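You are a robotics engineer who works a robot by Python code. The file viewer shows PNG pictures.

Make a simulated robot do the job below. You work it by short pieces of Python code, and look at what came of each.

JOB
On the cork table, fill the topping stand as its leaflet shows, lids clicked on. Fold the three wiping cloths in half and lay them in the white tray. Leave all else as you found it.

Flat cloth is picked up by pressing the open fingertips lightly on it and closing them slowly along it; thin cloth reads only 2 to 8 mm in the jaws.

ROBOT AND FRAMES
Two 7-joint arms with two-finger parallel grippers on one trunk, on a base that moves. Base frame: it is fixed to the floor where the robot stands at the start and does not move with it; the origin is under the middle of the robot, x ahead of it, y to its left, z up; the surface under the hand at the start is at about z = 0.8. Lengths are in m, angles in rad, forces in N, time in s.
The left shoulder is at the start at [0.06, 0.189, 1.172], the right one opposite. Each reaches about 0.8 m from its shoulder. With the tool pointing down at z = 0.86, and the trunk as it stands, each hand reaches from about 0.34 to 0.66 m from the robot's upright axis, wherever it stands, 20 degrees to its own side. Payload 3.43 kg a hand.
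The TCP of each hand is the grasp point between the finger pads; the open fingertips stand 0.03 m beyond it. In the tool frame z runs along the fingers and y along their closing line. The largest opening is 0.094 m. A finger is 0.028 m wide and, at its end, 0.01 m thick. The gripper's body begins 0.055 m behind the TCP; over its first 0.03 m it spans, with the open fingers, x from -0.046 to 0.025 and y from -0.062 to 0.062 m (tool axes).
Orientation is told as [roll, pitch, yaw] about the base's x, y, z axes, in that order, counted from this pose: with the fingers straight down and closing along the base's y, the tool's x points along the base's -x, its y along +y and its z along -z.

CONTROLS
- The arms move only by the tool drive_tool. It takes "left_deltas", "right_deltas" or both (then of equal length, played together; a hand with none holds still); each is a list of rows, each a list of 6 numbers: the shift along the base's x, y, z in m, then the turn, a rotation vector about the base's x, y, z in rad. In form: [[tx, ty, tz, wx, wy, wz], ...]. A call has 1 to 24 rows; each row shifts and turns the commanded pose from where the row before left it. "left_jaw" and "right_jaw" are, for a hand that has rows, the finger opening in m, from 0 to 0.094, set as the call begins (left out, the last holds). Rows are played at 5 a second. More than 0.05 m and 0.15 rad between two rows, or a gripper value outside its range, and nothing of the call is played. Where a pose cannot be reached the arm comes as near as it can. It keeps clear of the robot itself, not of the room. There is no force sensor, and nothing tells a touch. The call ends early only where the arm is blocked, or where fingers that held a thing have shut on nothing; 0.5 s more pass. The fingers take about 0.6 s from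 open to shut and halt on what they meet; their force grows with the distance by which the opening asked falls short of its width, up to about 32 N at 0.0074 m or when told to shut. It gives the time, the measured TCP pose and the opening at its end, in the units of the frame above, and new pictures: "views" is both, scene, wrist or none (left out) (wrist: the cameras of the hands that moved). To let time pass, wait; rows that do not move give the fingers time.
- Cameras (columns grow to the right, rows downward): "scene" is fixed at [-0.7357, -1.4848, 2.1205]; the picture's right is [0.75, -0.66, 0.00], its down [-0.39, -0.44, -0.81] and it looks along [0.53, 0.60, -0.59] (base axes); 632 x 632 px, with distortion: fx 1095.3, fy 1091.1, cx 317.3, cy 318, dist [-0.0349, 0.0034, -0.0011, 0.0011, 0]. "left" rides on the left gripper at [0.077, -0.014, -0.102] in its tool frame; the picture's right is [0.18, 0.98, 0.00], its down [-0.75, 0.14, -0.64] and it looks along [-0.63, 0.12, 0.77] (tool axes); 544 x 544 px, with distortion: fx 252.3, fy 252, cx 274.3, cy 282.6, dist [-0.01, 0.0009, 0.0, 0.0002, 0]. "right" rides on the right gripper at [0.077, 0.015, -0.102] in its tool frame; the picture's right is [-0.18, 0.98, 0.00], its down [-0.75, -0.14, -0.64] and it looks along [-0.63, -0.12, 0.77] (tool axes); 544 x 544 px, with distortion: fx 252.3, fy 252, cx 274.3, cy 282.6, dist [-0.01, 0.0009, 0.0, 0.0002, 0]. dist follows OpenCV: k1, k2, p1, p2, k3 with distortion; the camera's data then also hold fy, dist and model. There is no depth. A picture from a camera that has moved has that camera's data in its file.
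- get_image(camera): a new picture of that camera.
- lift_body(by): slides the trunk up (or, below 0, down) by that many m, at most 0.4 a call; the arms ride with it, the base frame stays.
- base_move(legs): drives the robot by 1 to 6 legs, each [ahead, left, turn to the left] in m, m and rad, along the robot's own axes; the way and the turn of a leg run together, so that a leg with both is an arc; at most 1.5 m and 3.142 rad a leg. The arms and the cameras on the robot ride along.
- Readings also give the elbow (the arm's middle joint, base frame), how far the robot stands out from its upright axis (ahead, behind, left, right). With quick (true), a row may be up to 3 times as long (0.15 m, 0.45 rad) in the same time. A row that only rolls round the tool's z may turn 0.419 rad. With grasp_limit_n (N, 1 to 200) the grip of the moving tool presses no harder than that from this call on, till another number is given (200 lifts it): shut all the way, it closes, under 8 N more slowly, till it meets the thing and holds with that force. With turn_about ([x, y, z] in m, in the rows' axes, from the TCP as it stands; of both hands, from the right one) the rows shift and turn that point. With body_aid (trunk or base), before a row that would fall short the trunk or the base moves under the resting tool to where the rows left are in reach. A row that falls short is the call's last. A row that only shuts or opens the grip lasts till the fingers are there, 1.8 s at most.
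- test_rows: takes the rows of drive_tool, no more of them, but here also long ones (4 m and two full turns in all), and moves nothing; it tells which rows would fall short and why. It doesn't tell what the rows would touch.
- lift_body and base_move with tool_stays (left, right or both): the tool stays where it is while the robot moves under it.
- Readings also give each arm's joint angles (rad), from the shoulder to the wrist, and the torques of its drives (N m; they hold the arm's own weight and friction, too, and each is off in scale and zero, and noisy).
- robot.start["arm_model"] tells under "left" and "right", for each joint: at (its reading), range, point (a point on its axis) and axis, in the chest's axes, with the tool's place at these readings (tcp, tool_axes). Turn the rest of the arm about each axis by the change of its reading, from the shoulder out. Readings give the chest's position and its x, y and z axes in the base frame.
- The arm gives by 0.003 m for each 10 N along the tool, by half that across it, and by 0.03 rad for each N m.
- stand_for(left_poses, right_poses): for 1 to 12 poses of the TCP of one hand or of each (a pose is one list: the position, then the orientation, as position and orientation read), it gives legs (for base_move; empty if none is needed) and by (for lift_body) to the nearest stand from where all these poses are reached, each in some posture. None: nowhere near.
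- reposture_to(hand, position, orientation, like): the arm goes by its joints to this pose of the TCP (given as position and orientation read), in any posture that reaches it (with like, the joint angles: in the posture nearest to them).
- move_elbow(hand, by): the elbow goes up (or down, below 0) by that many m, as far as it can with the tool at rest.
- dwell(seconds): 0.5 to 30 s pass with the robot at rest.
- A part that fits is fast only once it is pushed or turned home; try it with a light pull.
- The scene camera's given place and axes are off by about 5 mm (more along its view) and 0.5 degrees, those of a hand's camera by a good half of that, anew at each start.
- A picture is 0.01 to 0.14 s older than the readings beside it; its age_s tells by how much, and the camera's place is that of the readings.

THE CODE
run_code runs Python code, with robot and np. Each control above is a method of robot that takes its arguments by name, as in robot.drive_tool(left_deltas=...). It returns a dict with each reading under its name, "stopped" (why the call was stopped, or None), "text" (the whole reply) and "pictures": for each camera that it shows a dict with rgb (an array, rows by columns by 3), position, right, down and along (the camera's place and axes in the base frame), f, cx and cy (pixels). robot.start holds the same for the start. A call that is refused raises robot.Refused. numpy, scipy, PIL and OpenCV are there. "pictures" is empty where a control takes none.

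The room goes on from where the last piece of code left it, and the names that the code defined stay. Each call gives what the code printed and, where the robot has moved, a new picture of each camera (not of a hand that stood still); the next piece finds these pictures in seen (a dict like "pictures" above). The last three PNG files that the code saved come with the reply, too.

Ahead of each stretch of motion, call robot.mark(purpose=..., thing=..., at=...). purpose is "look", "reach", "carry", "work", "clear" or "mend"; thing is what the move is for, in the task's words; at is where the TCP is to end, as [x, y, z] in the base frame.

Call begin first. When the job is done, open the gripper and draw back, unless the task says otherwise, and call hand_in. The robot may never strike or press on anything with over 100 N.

Request:
begin()

```text
The code runs in /workdir/runs/start0.
clock: 0.0
left_position: [0.284, -0.011, 1.0241]
left_orientation: [0.005, 0.004, -0.001]
left_finger_gap: 0.094
left_joint angles: [-0.728, 0.243, 0.232, 2.173, -0.002, 0.499, 0.728]
left_joint torques: [1.33, -10.38, -7.67, -3.72, -0.05, -0.13, 0.04]
left_elbow: [0.166, 0.095, 1.4518]
right_position: [0.2392, -0.3405, 1.0253]
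right_orientation: [-0.002, -0.005, -0.004]
right_finger_gap: 0.094
right_joint angles: [0.702, -0.012, 0.403, 2.332, 0.002, 0.412, -0.698]
right_joint torques: [0.21, -6.21, -5.57, -3.12, -0.09, -0.01, 0.0]
right_elbow: [0.1299, -0.2481, 1.464]
trunk travel left (down, up): [-0.744, 0.246]
robot x, y, heading: [-0.0025, -0.0002, 0.003]
stands out: [0.34, 0.23, 0.28, 0.4]
chest position: [0.0007, -0.0011, 1.172]
chest axes: [[1.0, 0.0, -0.0006], [0.0, 1.0, 0.001], [0.0006, -0.001, 1.0]]
at 0 s; pictures: scene, right, left
```

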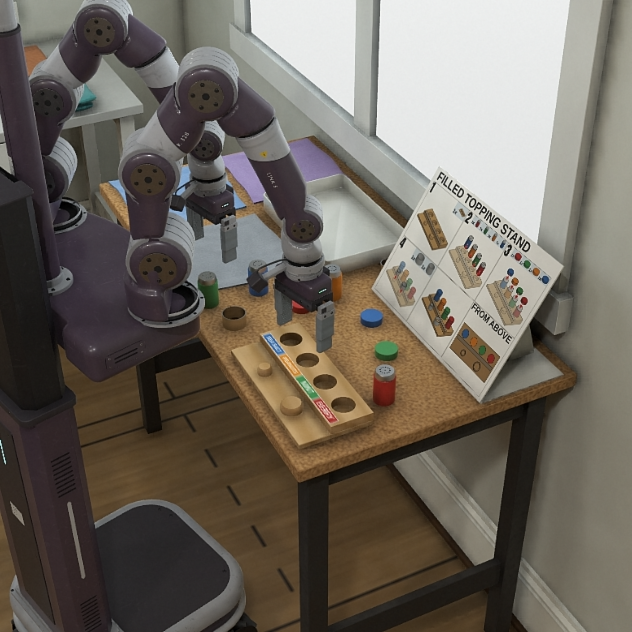

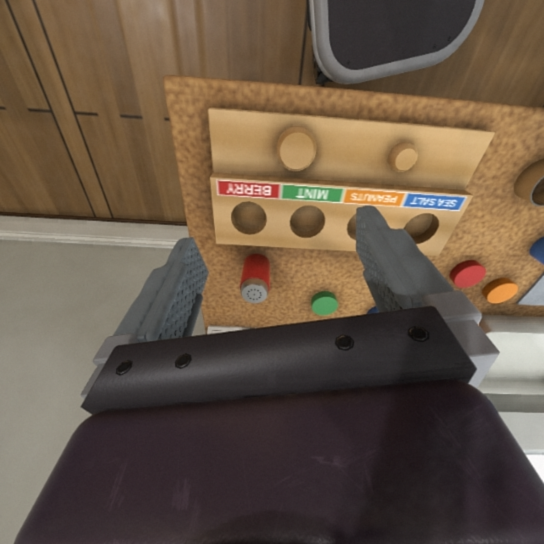

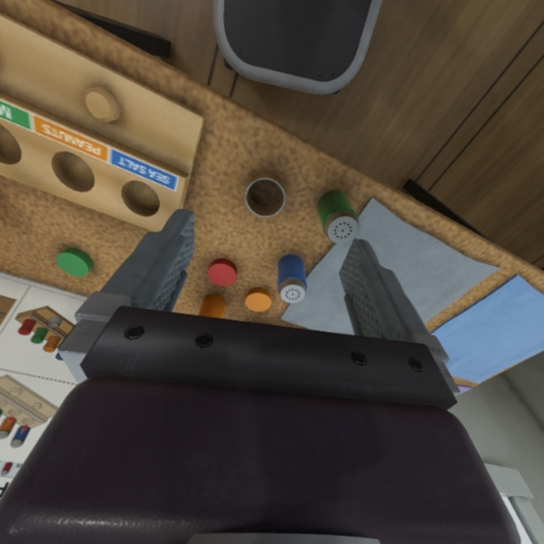

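```python
import cv2, json
from PIL import Image
S=robot.start
print(S.keys())
for k,v in S['pictures'].items():
    print(k,{a:(b if a!='rgb' else b.shape) for a,b in v.items()})
    Image.fromarray(v['rgb']).save(f'start_{k}.png')
print(S['arm_model'])
def crop(img,x0,y0,x1,y1,s,name):
    im=Image.fromarray(img).crop((x0,y0,x1,y1)).resize((int((x1-x0)*s),int((y1-y0)*s)),Image.LANCZOS); im.save(name)
sc=S['pictures']['scene']['rgb']
crop(sc,360,160,580,410,5,'a.png')
crop(sc,180,230,420,460,5,'b.png')
crop(sc,80,120,420,320,4,'c.png')
```

```text
dict_keys(['stopped', 'text', 'clock', 'left_position', 'left_orientation', 'left_finger_gap', 'left_joint angles', 'left_joint torques', 'left_elbow', 'right_position', 'right_orientation', 'right_finger_gap', 'right_joint angles', 'right_joint torques', 'right_elbow', 'trunk travel left (down, up)', 'robot x, y, heading', 'stands out', 'chest position', 'chest axes', 'pictures', 'arm_model'])
scene {'position': array([-0.7357, -1.4848,  2.1205]), 'right': array([ 0.7504, -0.661 ,  0.    ]), 'down': array([-0.3916, -0.4445, -0.8057]), 'along': array([ 0.5326,  0.6045, -0.5924]), 'f': 1095.3, 'cx': 317.3, 'cy': 318.0, 'fy': 1091.1, 'dist': array([-0.0349,  0.0034, -0.0011,  0.0011,  0.    ]), 'model': 'radial', 'age_s': 0.054, 'rgb': (632, 632, 3)}
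right {'position': array([ 0.1603, -0.326 ,  1.1264]), 'right': array([ 1.881e-01,  9.821e-01, -5.000e-04]), 'down': array([ 0.75  , -0.1433,  0.6457]), 'along': array([ 0.6342, -0.1219, -0.7636]), 'f': 252.3, 'cx': 274.3, 'cy': 282.6, 'fy': 252.0, 'dist': array([-0.01  ,  0.0009,  0.    ,  0.0002,  0.    ]), 'model': 'radial', 'age_s': 0.029, 'rgb': (544, 544, 3)}
left {'position': array([ 0.2075, -0.0258,  1.1263]), 'right': array([-0.1826,  0.9832,  0.0068]), 'down': array([0.7563, 0.136 , 0.6399]), 'along': array([ 0.6282,  0.122 , -0.7684]), 'f': 252.3, 'cx': 274.3, 'cy': 282.6, 'fy': 252.0, 'dist': array([-0.01  ,  0.0009,  0.    ,  0.0002,  0.    ]), 'model': 'radial', 'age_s': 0.038, 'rgb': (544, 544, 3)}
{'left': {'at': [-0.72763, 0.24312, 0.23178, 2.17346, -0.0014, 0.49864, 0.72763], 'range': [[-2.25147, 2.25147], [-0.31416, 2.70526], [-0.45379, 1.65806], [0.03491, 2.56563], [-2.86234, 2.86234], [-2.00713, 0.95993], [-3.00197, 3.00197]], 'point': [[0.0594, 0.1898, -0.0997], [0.0593, 0.1899, 0.0003], [0.0877, 0.1647, 0.1544], [0.1649, 0.096, 0.2798], [0.2184, 0.0484, 0.2201], [0.2835, -0.0097, 0.0582], [0.2833, -0.0095, -0.0118]], 'axis': [[-0.0006, 0.001, 1.0], [0.6651, 0.7468, -0.0003], [0.6651, 0.7468, -0.0003], [0.6651, 0.7468, -0.0003], [-0.3541, 0.3157, 0.8803], [0.6659, 0.746, 0.0003], [0.003, -0.0031, 1.0]], 'slides': [False, False, False, False, False, False, False], 'tcp': [0.2829, -0.009, -0.1468], 'tool_axes': [[-1.0, 0.0011, 0.003], [0.0011, 1.0, 0.0031], [-0.003, 0.0031, -1.0]]}, 'right': {'at': [0.7011, -0.01134, 0.40387, 2.33141, 0.00157, 0.41155, -0.69883], 'range': [[-2.25147, 2.25147], [-0.31416, 2.70526], [-0.45379, 1.65806], [0.03491, 2.56563], [-2.86234, 2.86234], [-2.00713, 0.95993], [-3.00197, 3.00197]], 'point': [[0.0594, -0.1878, -0.0994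], [0.0593, -0.1877, 0.0006], [0.0578, -0.1864, 0.1594], [0.1286, -0.2461, 0.2929], [0.1797, -0.2893, 0.2279], [0.2368, -0.3376, 0.0599], [0.2372, -0.3379, -0.0101]], 'axis': [[0.0006, -0.001, -1.0], [0.6451, 0.7641, -0.0003], [0.6451, 0.7641, -0.0003], [0.6451, 0.7641, -0.0003], [0.3105, -0.2625, -0.9136], [0.6462, 0.7631, 0.0003], [0.0057, -0.0044, -1.0]], 'slides': [False, False, False, False, False, False, False], 'tcp': [0.238, -0.3385, -0.1451], 'tool_axes': [[-1.0, 0.0037, -0.0057], [0.0038, 1.0, -0.0044], [0.0057, -0.0044, -1.0]]}}
at 0 s; pictures: a.png, b.png, c.png
```

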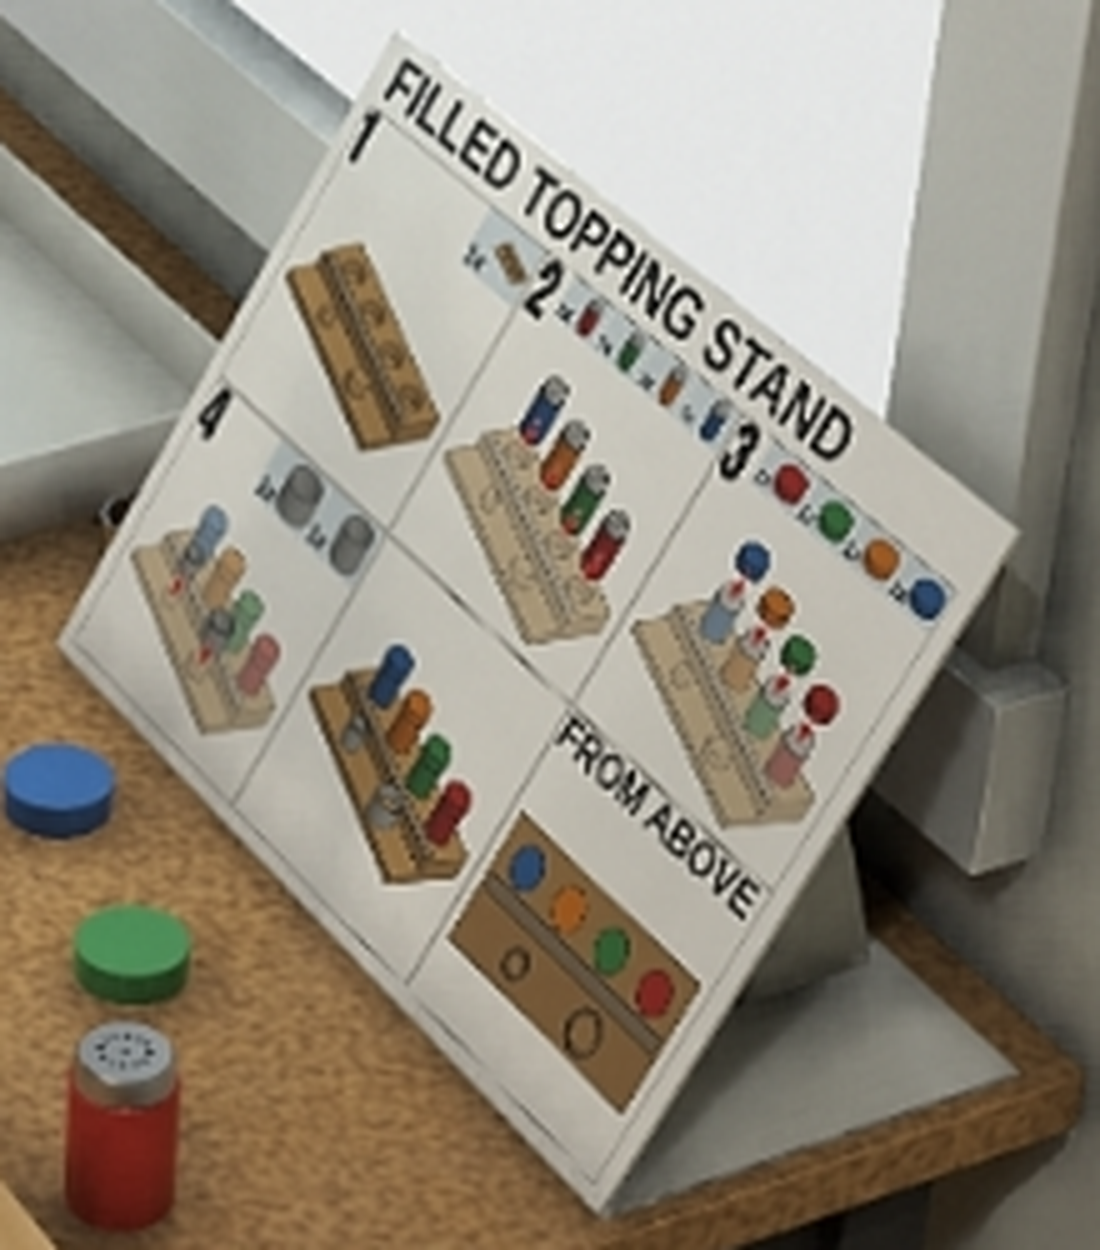

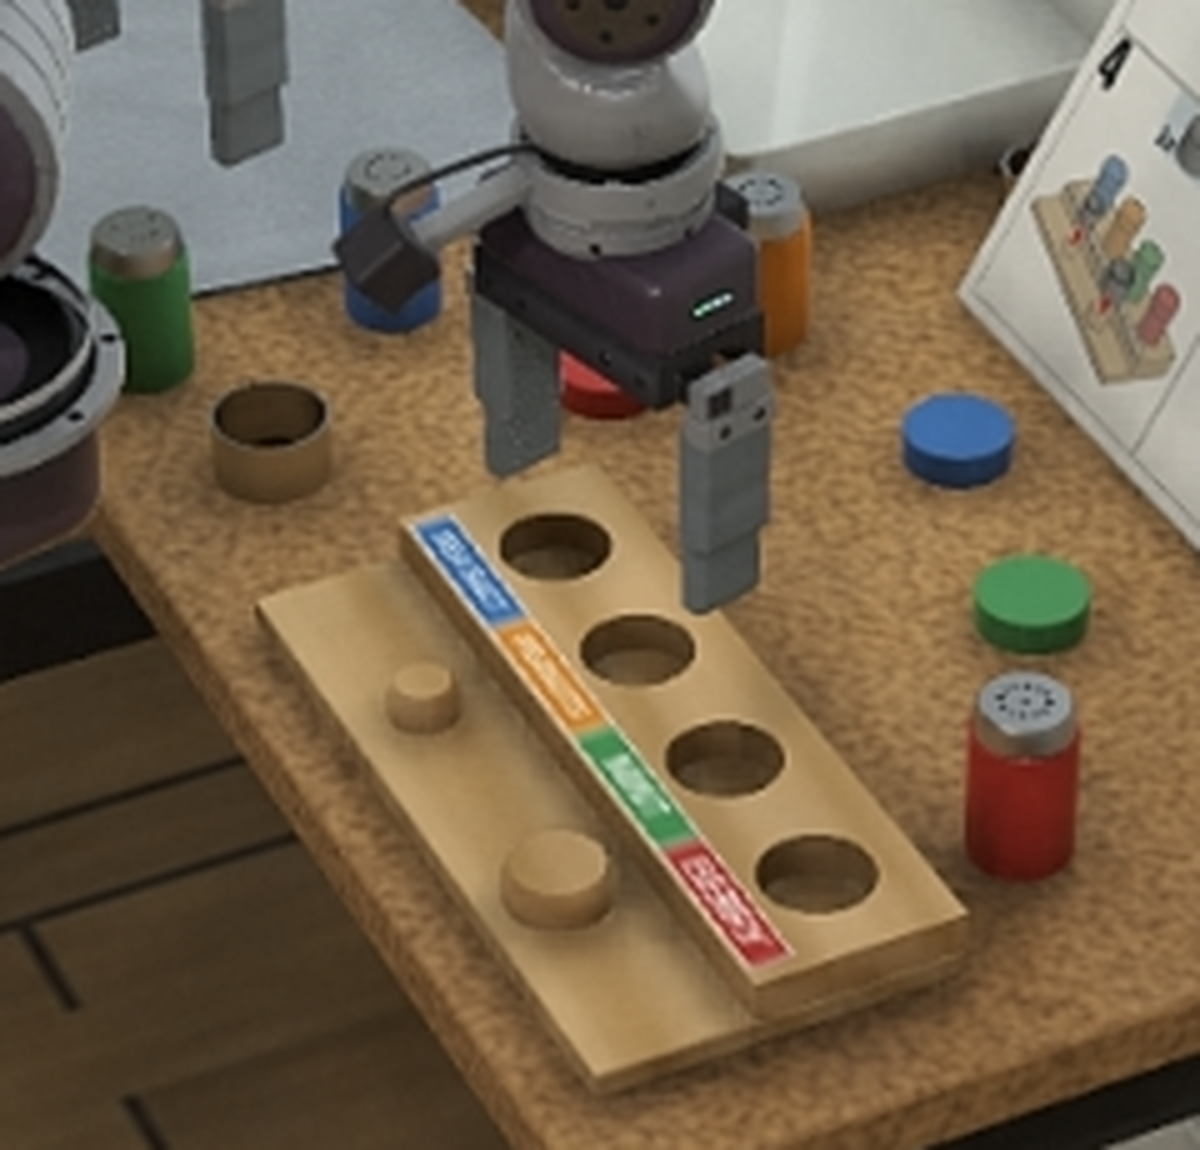

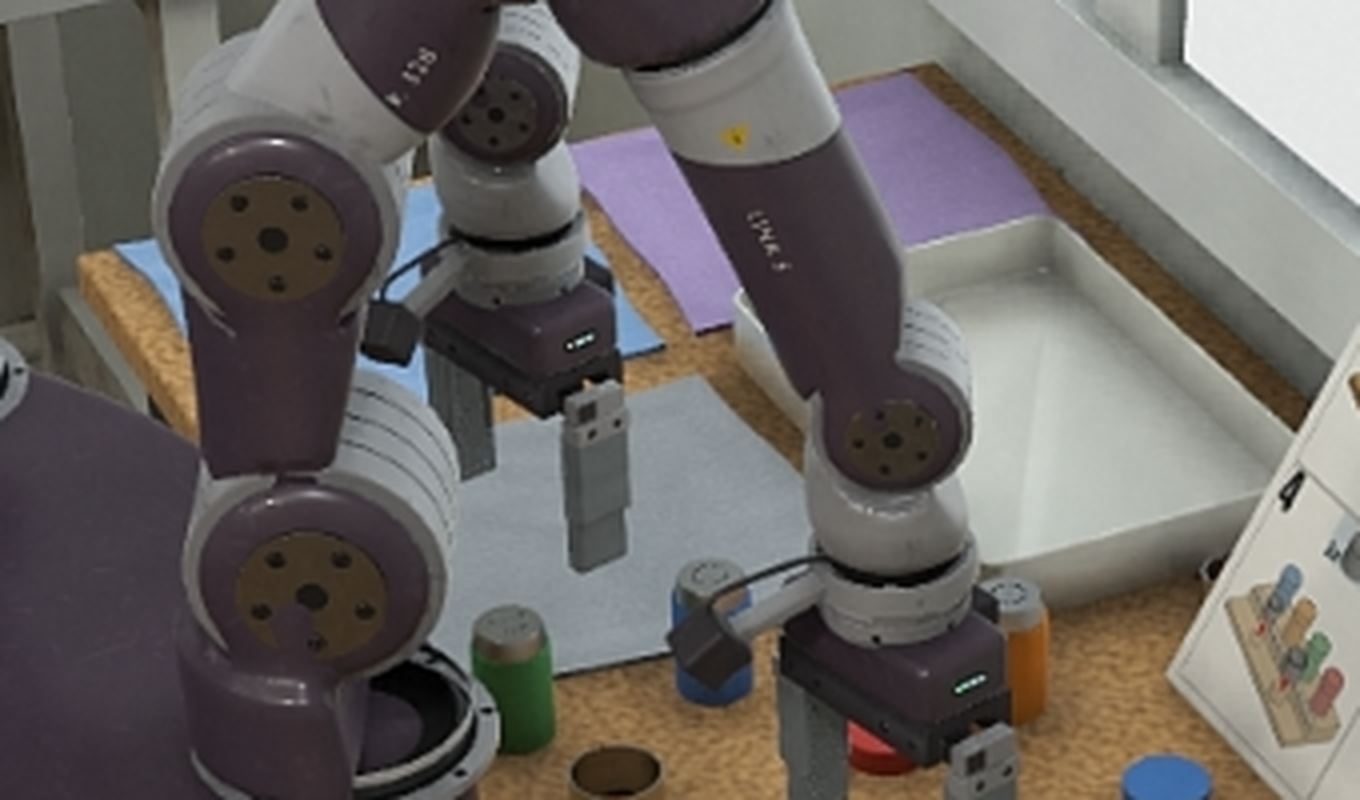

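```python
def proj(cam,P):
    P=np.asarray(P,float); sh=P.shape[:-1]; P=P.reshape(-1,3)-cam['position']
    X=P@cam['right'];Y=P@cam['down'];Z=P@cam['along']
    Zs=np.where(Z>1e-4,Z,1e-4)
    x=X/Zs;y=Y/Zs;k1,k2,p1,p2,k3=cam['dist'];r2=x*x+y*y
    r2c=np.minimum(r2,4)
    d=1+k1*r2c+k2*r2c**2
    xd=x*d+2*p1*x*y+p2*(r2c+2*x*x); yd=y*d+p1*(r2c+2*y*y)+2*p2*x*y
    return np.stack([cam['f']*xd+cam['cx'],cam['fy']*yd+cam['cy']],-1).reshape(sh+(2,))
def ray(cam,u,v):
    K=np.array([[cam['f'],0,cam['cx']],[0,cam['fy'],cam['cy']],[0,0,1]])
    x,y=cv2.undistortPoints(np.array([[[u,v]]],float),K,np.array(cam['dist'],float))[0,0]
    d=x*cam['right']+y*cam['down']+cam['along'];return d/np.linalg.norm(d)
def hit(cam,u,v,z):
    d=ray(cam,u,v);return cam['position']+d*(z-cam['position'][2])/d[2]
def tri(obs):
    A=np.zeros((3,3));b=np.zeros(3)
    for c,u,v in obs:
        d=ray(c,u,v);M=np.eye(3)-np.outer(d,d);A+=M;b+=M@c['position']
    p=np.linalg.solve(A,b)
    return p,[round(float(np.linalg.norm(np.cross(p-c['position'],ray(c,u,v)))),4) for c,u,v in obs]
def top(cam,z,x0,x1,y0,y1,res=0.001,grid=0.05,name=None):
    # picture: up = +x, left = +y
    xs=np.arange(x1,x0,-res);ys=np.arange(y1,y0,-res)
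    Y,X=np.meshgrid(ys,xs)
    uv=proj(cam,np.stack([X,Y,np.full_like(X,z)],-1)).astype(np.float32)
    im=cv2.remap(cam['rgb'],uv[...,0],uv[...,1],cv2.INTER_CUBIC)
    im=np.ascontiguousarray(im)
    if grid:
        ov=im.copy()
        for gx in np.arange(np.ceil(x0/grid)*grid,x1,grid):
            r=int(round((x1-gx)/res));cv2.line(ov,(0,r),(im.shape[1],r),(255,255,0),1);cv2.putText(im,f'{gx:.2f}',(2,r-2),0,0.4,(255,255,255),1);cv2.putText(ov,f'{gx:.2f}',(2,r-2),0,0.4,(255,255,255),1)
        for gy in np.arange(np.ceil(y0/grid)*grid,y1,grid):
            c=int(round((y1-gy)/res));cv2.line(ov,(c,0),(c,im.shape[0]),(255,255,0),1);cv2.putText(im,f'{gy:.2f}',(c+2,12),0,0.4,(255,255,255),1);cv2.putText(ov,f'{gy:.2f}',(c+2,12),0,0.4,(255,255,255),1)
        im=cv2.addWeighted(im,0.7,ov,0.3,0)
    if name: Image.fromarray(im).save(name)
    return im
P0=S['pictures']
top(P0['scene'],0.8,0.0,0.95,-0.65,0.85,0.001,0.1,'a.png')
a=top(P0['left'],0.8,0.0,0.7,-0.65,0.65,0.001,0.1);b=top(P0['right'],0.8,0.0,0.7,-0.65,0.65,0.001,0.1)
Image.fromarray(np.vstack([a,b])).save('b.png')
ims=[robot.get_image(camera='scene')['pictures']['scene']['rgb'].astype(float) for i in range(8)]
avg=np.mean(ims,0).astype(np.uint8)
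src=np.float32([[439,166.5],[563.5,266.5],[481,402.5],[371.5,289]]);dst=np.float32([[0,0],[1400,0],[1400,1000],[0,1000]])
Image.fromarray(cv2.warpPerspective(avg,cv2.getPerspectiveTransform(src,dst),(1400,1000),flags=cv2.INTER_LANCZOS4)).save('c.png')
```

```text
at 0 s; pictures: a.png, b.png, c.png
```

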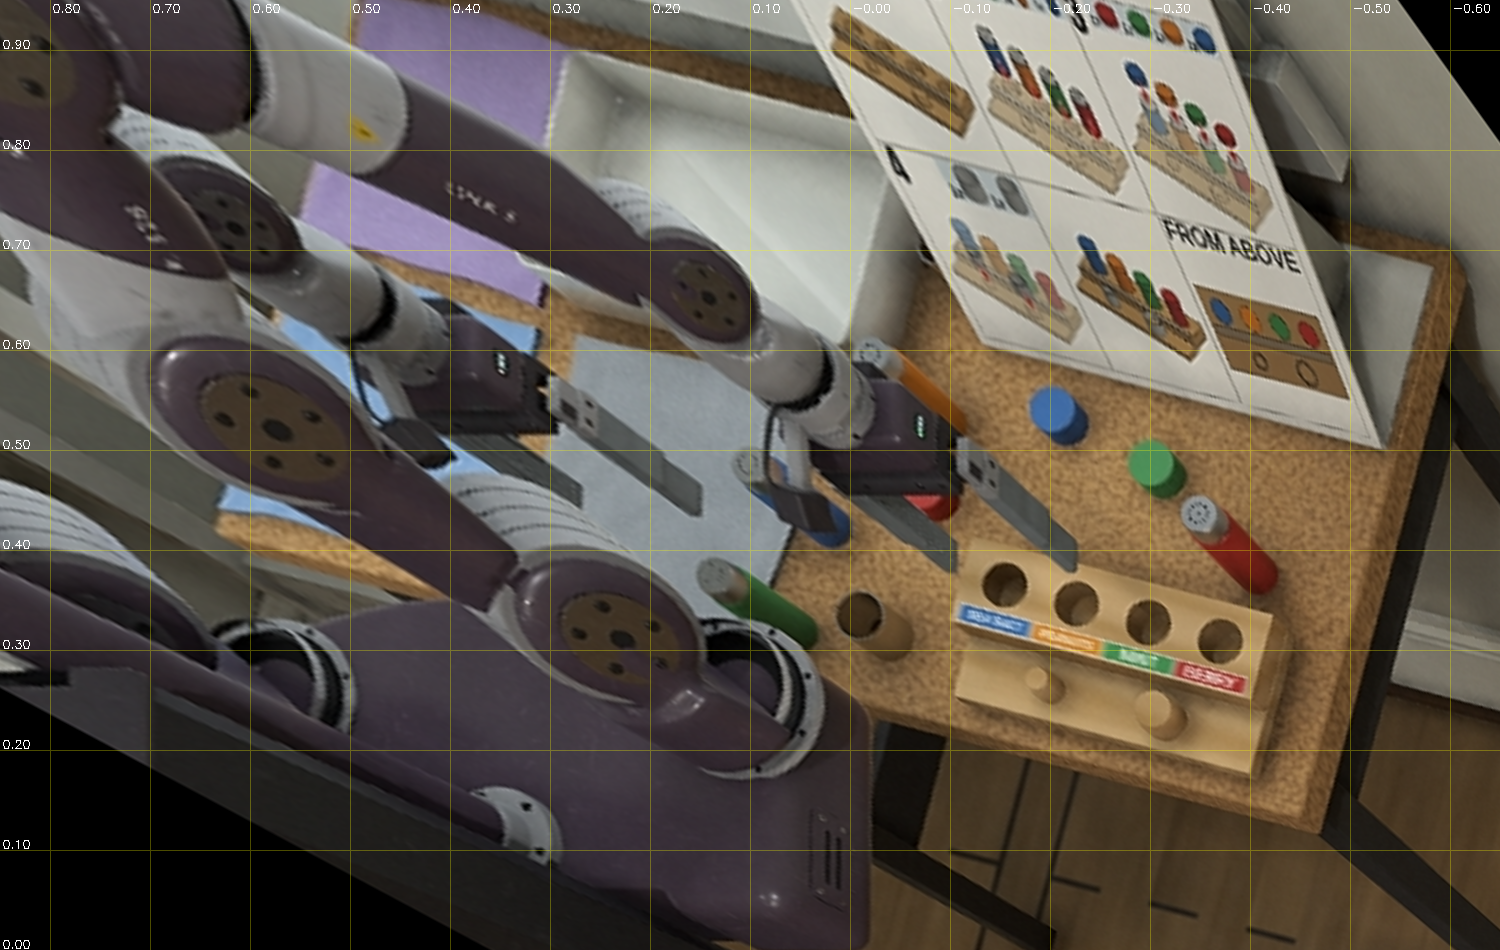

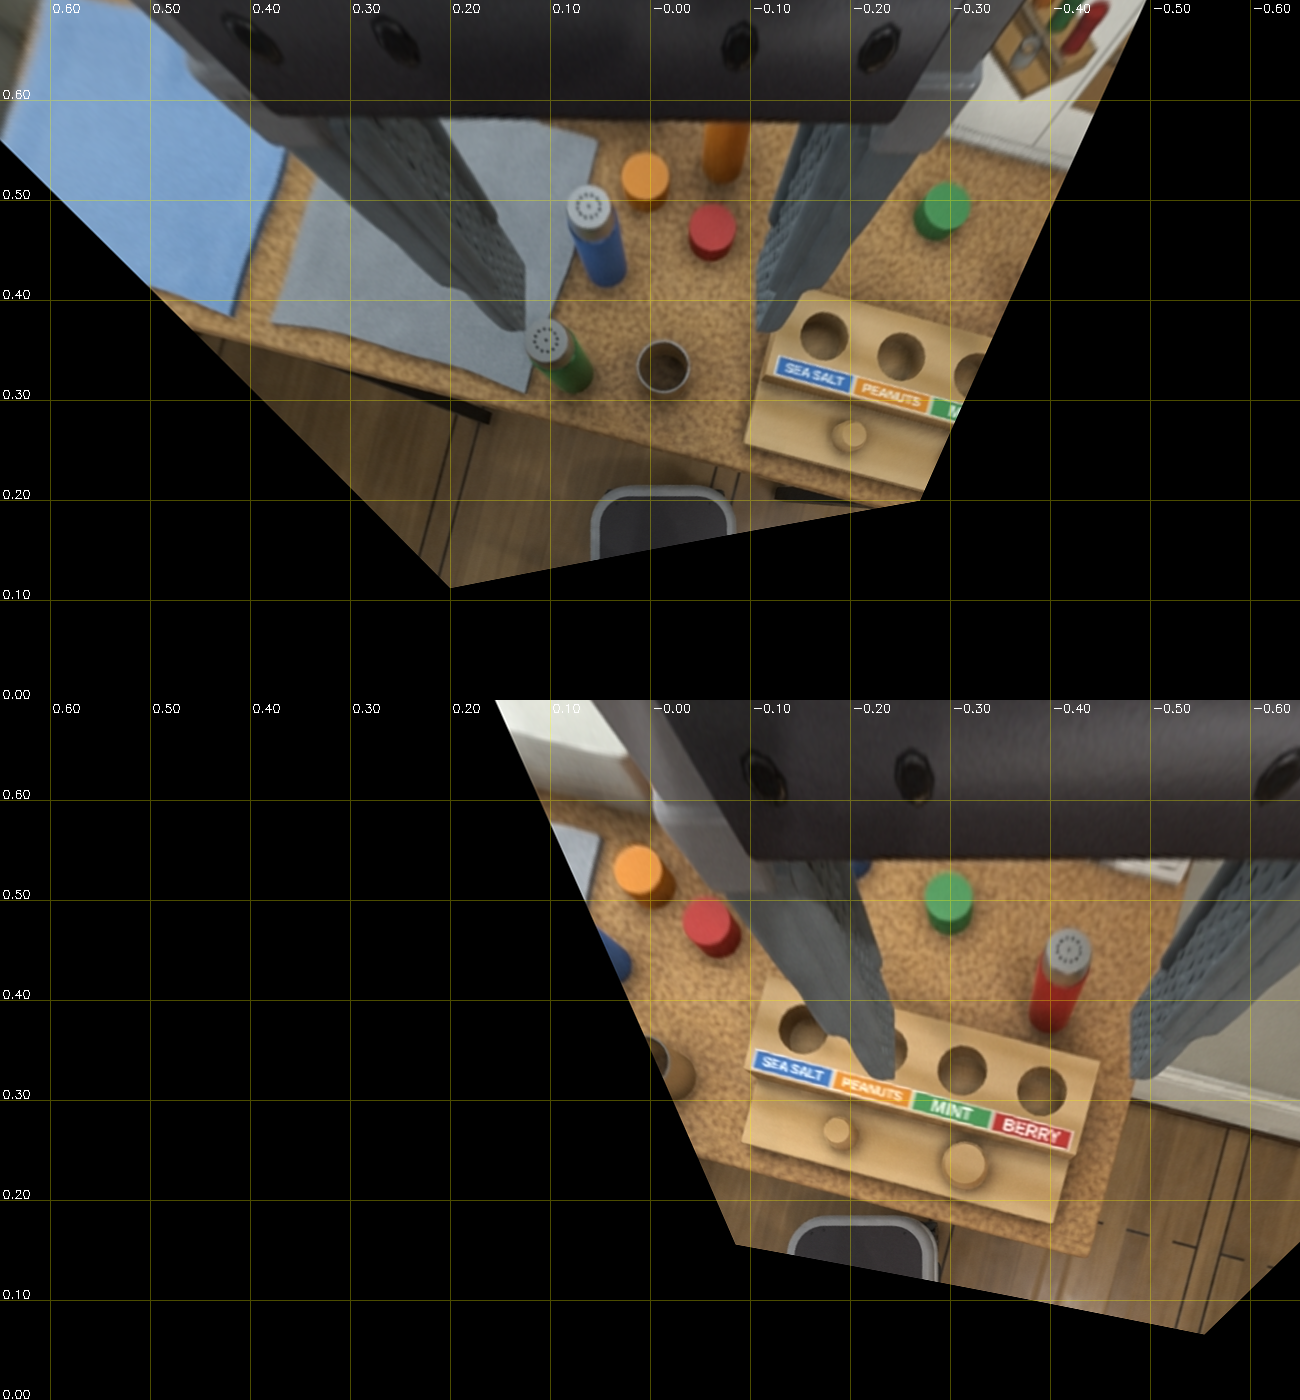

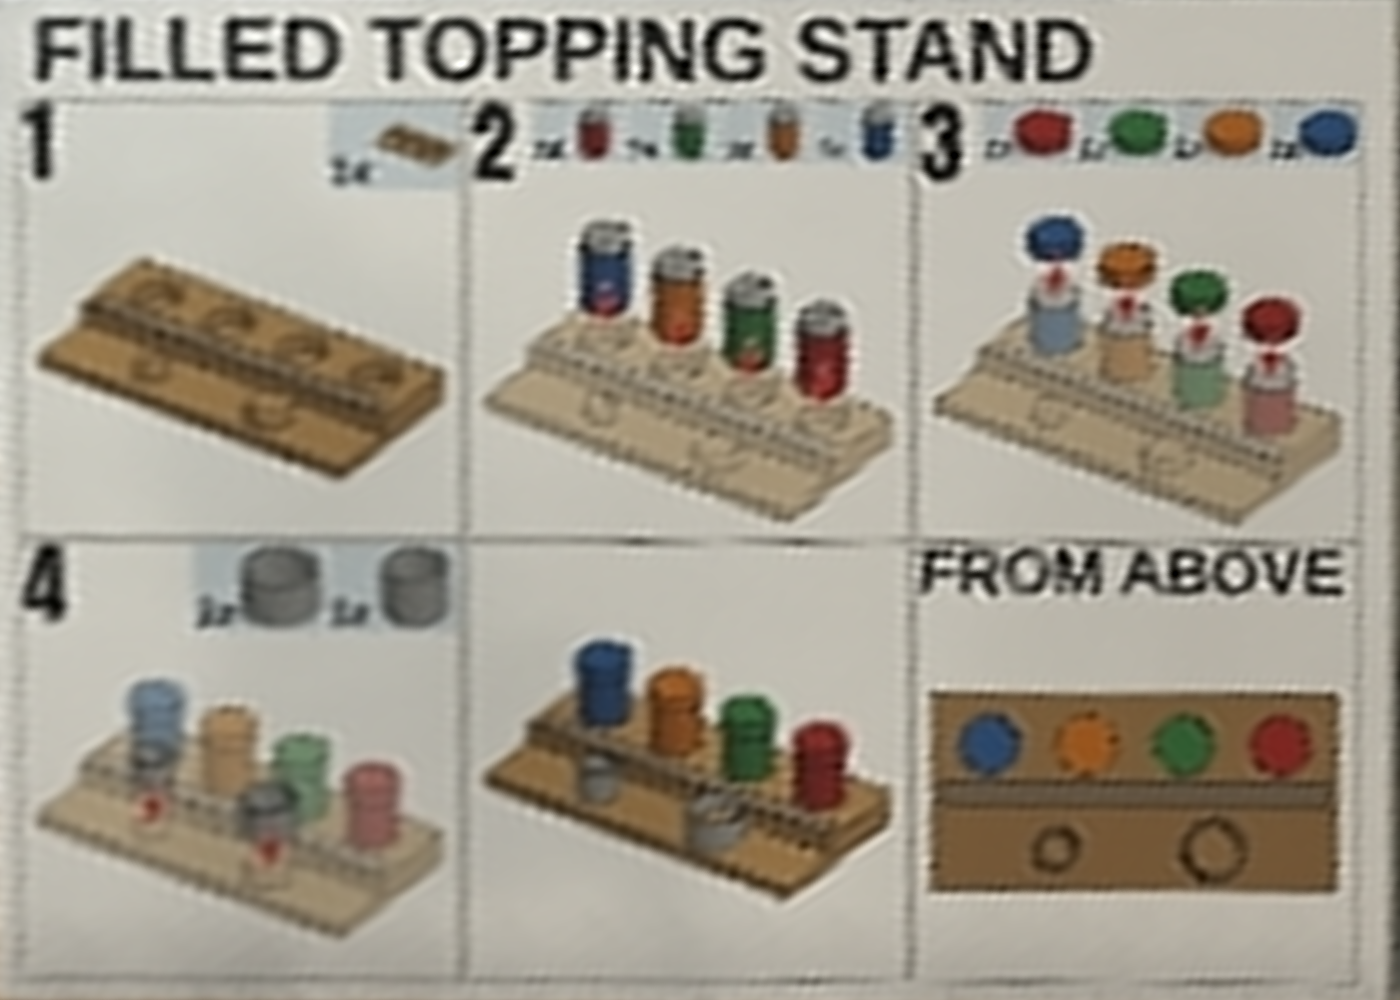

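```python
def grab(cam,n=5):
    ps=[robot.get_image(camera=cam)['pictures'][cam] for i in range(n)]
    c=dict(ps[-1]);c['rgb']=np.mean([p['rgb'].astype(float) for p in ps],0).round().astype(np.uint8);return c
C0={k:grab(k,6) for k in ['scene','left','right']}
def zoom(cam,x0,y0,x1,y1,s,name=None,step=10,pts=None):
    img=cam['rgb'] if isinstance(cam,dict) else cam
    M=np.array([[s,0,-x0*s],[0,s,-y0*s]],float)
    im=cv2.warpAffine(img,M,(int((x1-x0)*s),int((y1-y0)*s)),flags=cv2.INTER_CUBIC)
    im=np.ascontiguousarray(im)
    if step:
        for u in range(int(np.ceil(x0/step)*step),int(x1),step):
            c=int((u-x0)*s);cv2.line(im,(c,0),(c,6),(255,255,0),1);cv2.putText(im,str(u),(c-10,18),0,0.35,(255,255,0),1)
        for v in range(int(np.ceil(y0/step)*step),int(y1),step):
            r=int((v-y0)*s);cv2.line(im,(0,r),(6,r),(255,255,0),1);cv2.putText(im,str(v),(8,r+4),0,0.35,(255,255,0),1)
    if pts is not None:
        for p in np.asarray(pts).reshape(-1,2):
            x,y=int(round((p[0]-x0)*s)),int(round((p[1]-y0)*s))
            if 0<=x<im.shape[1] and 0<=y<im.shape[0]: cv2.circle(im,(x,y),1,(255,0,255),-1)
    if name: Image.fromarray(im).save(name)
    return im
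zoom(C0['right'],160,60,544,340,4,'a.png',20)
zoom(C0['left'],0,40,400,340,4,'b.png',20)
zoom(C0['scene'],340,230,420,310,12,'c.png',10)
```

```text
at 0 s; pictures: a.png, b.png, c.png
```

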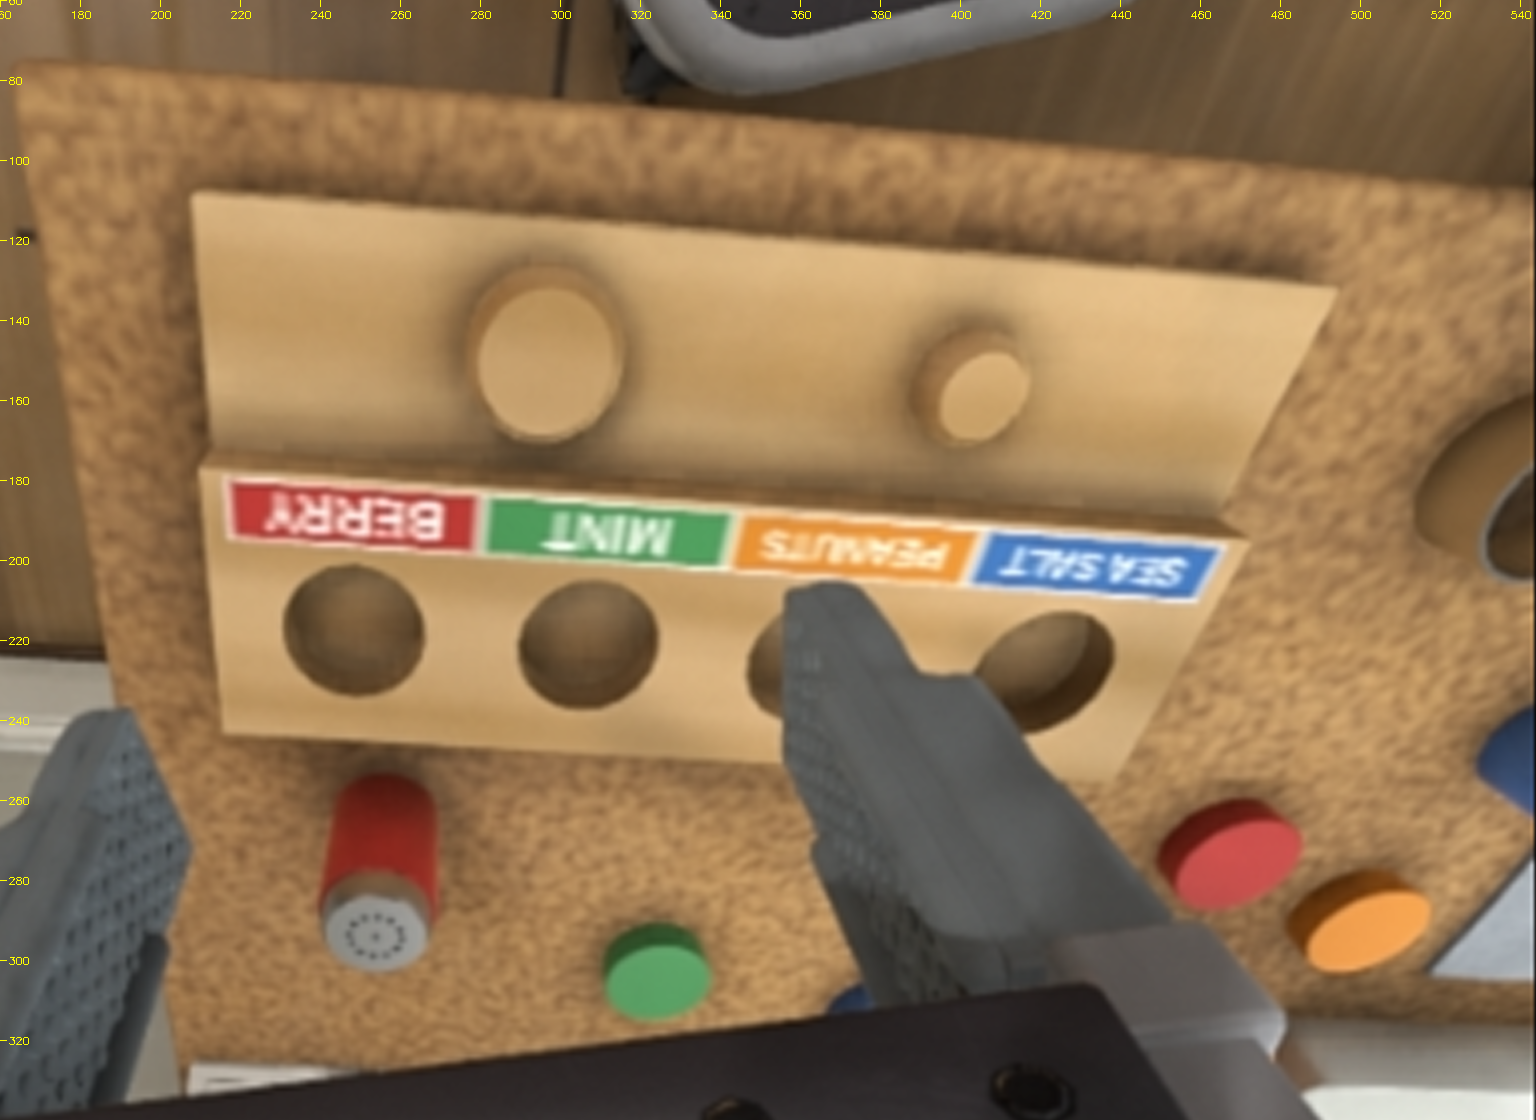

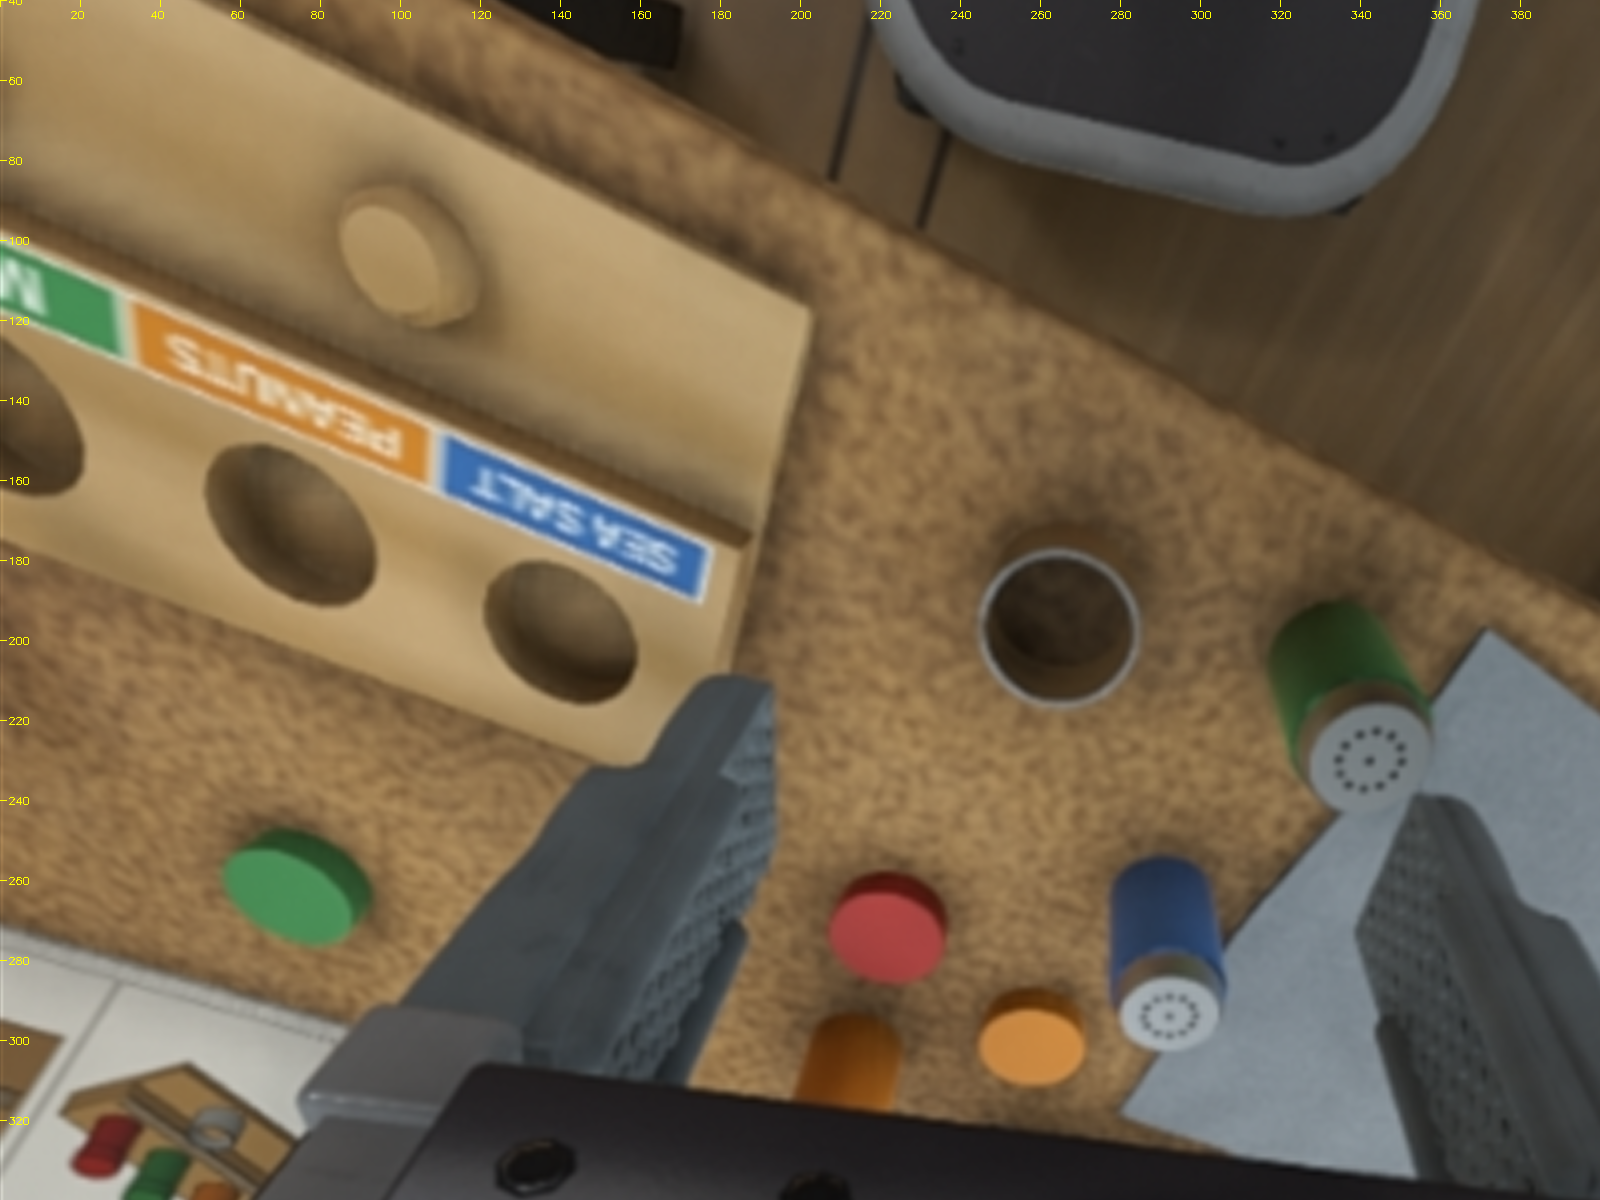

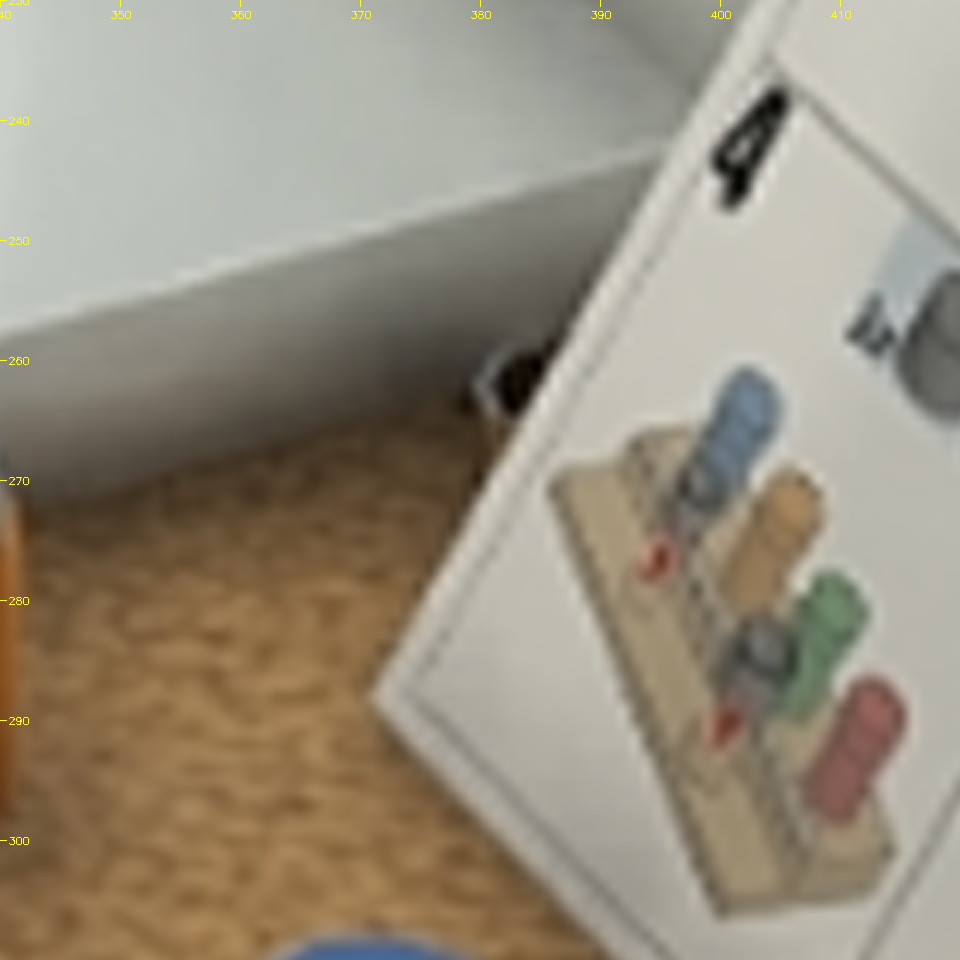

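```python
L,R,SC=C0['left'],C0['right'],C0['scene']
def rz(X,Y): return (R,160+X/4,60+Y/4)
def lz(X,Y): return (L,X/4,40+Y/4)
def sz(X,Y): return (SC,180+(X+.5)/5-.5,230+(Y+.5)/5-.5)
pts={'lowcorner':[rz(1338,289),lz(812,310),sz(256,604)],'upcorner':[rz(1249,541),lz(745,548),sz(400,523)],'bluehole':[rz(1044,671),lz(561,632),sz(555,546)],
'greenlid':[rz(657,982),lz(290,896),sz(1032,592)],'redlid':[rz(1237,863),lz(888,936)],'orlid':[rz(1367,930),lz(1032,1046)],'speg':[rz(985,396),lz(390,263),sz(423,682)],'cloth':[rz(1432,973),lz(1121,1113)]}
for k,o in pts.items():
    p,e=tri(o[:2]);print(k,p.round(4),e, (proj(SC,p)-np.array(o[2][1:])).round(1) if len(o)>2 else '')
for k,o in {'redsh':[rz(376,936),sz(1025,702)],'greensh':[lz(1370,761),sz(137,230)],'bluesh':[lz(1169,1016),sz(388,171)],'ring':[lz(1060,629),sz(271,415)]}.items():
    p,e=tri(o);print(k,p.round(4),e)
```

```text
lowcorner [ 0.2575 -0.093   0.8026] [0.0005, 0.0005] [-2.4 -4.9]
upcorner [ 0.3195 -0.1085  0.8203] [0.0018, 0.0018] [-2.  -4.8]
bluehole [ 0.3536 -0.1642  0.8225] [0.0013, 0.0013] [-1.6 -4.5]
greenlid [ 0.4975 -0.2982  0.8002] [0.0035, 0.0035] [ 3. -3.]
redlid [ 0.4702 -0.0614  0.8047] [0.002, 0.002] 
orlid [0.5198 0.0046 0.8058] [0.0019, 0.0019] 
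speg [ 0.2633 -0.1939  0.8188] [0.0003, 0.0003] [-1.3 -4.2]
cloth [0.5653 0.0542 0.7969] [0.0017, 0.0017] 
redsh [ 0.3881 -0.3996  0.8625] [0.0052, 0.0052]
greensh [0.3435 0.0896 0.8373] [0.0006, 0.0006]
bluesh [0.4496 0.0491 0.8447] [0.004, 0.004]
ring [ 0.3325 -0.013   0.8026] [0.0007, 0.0007]
at 0 s; pictures: none, as the robot has not moved
```

```python
from scipy.spatial.transform import Rotation as Rot
from scipy.optimize import least_squares
import pickle
R0=np.diag([-1.,1,-1])
def Rof(o): return Rot.from_euler('xyz',o).as_matrix()@R0
def oof(Rm): return Rot.from_matrix(Rm@R0).as_euler('xyz')
ST={k:v for k,v in S.items() if k!='pictures'}
def upd(r):
    for k,v in r.items():
        if k not in('pictures',): ST[k]=v
    return r
def pose(h): return np.array(ST[h+'_position'],float),np.array(ST[h+'_orientation'],float)
def test(h,p,o):
    p0,o0=pose(h);d=list(np.array(p)-p0)+list(Rot.from_matrix(Rof(o)@Rof(o0).T).as_rotvec())
    return robot.test_rows(**{h+'_deltas':[[float(x) for x in d]]})['text']
Y=-0.245
for n,p in {'redsh':[.385,-.40,.85],'hole_r':[.30,-.39,.86],'hole_g':[.32,-.315,.86],'hole_o':[.335,-.24,.86],'hole_b':[.354,-.164,.86],'gr':[.335,.08,.85],'or':[.54,-.07,.85],'olid':[.515,.005,.82],'blid':[.535,-.2,.82],'speg':[.263,-.194,.84],'lpeg':[.233,-.315,.84],'sring':[.68,-.09,.83]}.items():
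    print(n,test('right',p,[0,0,Y]))
for n,p in {'lring':[.325,-.015,.83],'speg':[.263,-.194,.84],'lpeg':[.233,-.315,.84]}.items():
    print('L',n,test('left',p,[0,0,Y]))
r=robot.get_image(camera='right');print(r.keys(),r['text'])
```

```text
redsh every row is in reach
hole_r every row is in reach
hole_g every row is in reach
hole_o every row is in reach
hole_b every row is in reach
gr right hand would fall short: row 1 (row 1: the arm would meet the other arm; short by 0.22 m and 0.122 rad; no clear posture reaches the last pose from here; it does with the base -0.071 m ahead and 0.071 to the left and the trunk moved by -0.15; it does with the tool turned by [-0.122, -0.506, 0.0] rad about the base axes; with body_aid the robot looks for a place from which the rows are in reach)
or every row is in reach
olid right hand would fall short: row 1 (row 1: the arm would meet the other arm; short by 0.05 m and 0.017 rad; the last pose is in reach with the trunk moved by -0.15 m; with body_aid the robot looks for a place from which the rows are in reach)
blid every row is in reach
speg right hand would fall short: row 1 (row 1: the arm would meet the robot's body; short by 0.125 m and 0.14 rad; another posture of the arm reaches the last pose; with body_aid the robot looks for a place from which the rows are in reach)
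lpeg every row is in reach
sring right hand would fall short: row 1 (row 1: joint 6 at its end (1 is at the shoulder); short by 0.074 m and 0.035 rad; no clear posture reaches the last pose from here; it does with the base 0.1 m ahead and 0.0 to the left; with body_aid the robot looks for a place from which the rows are in reach)
L lring every row is in reach
L speg every row is in reach
L lpeg left hand would fall short: row 1 (row 1: the arm would meet the robot's body; short by 0.222 m and 0.157 rad; no clear posture reaches the last pose from here; it does with the base -0.071 m ahead and -0.071 to the left; it does with the tool turned by [-0.506, 0.122, 0.0] rad about the base axes; with body_aid the robot looks for a place from which the rows are in reach)
dict_keys(['stopped', 'text', 'taken', 'pictures']) taken
at 0 s; pictures: scene
```

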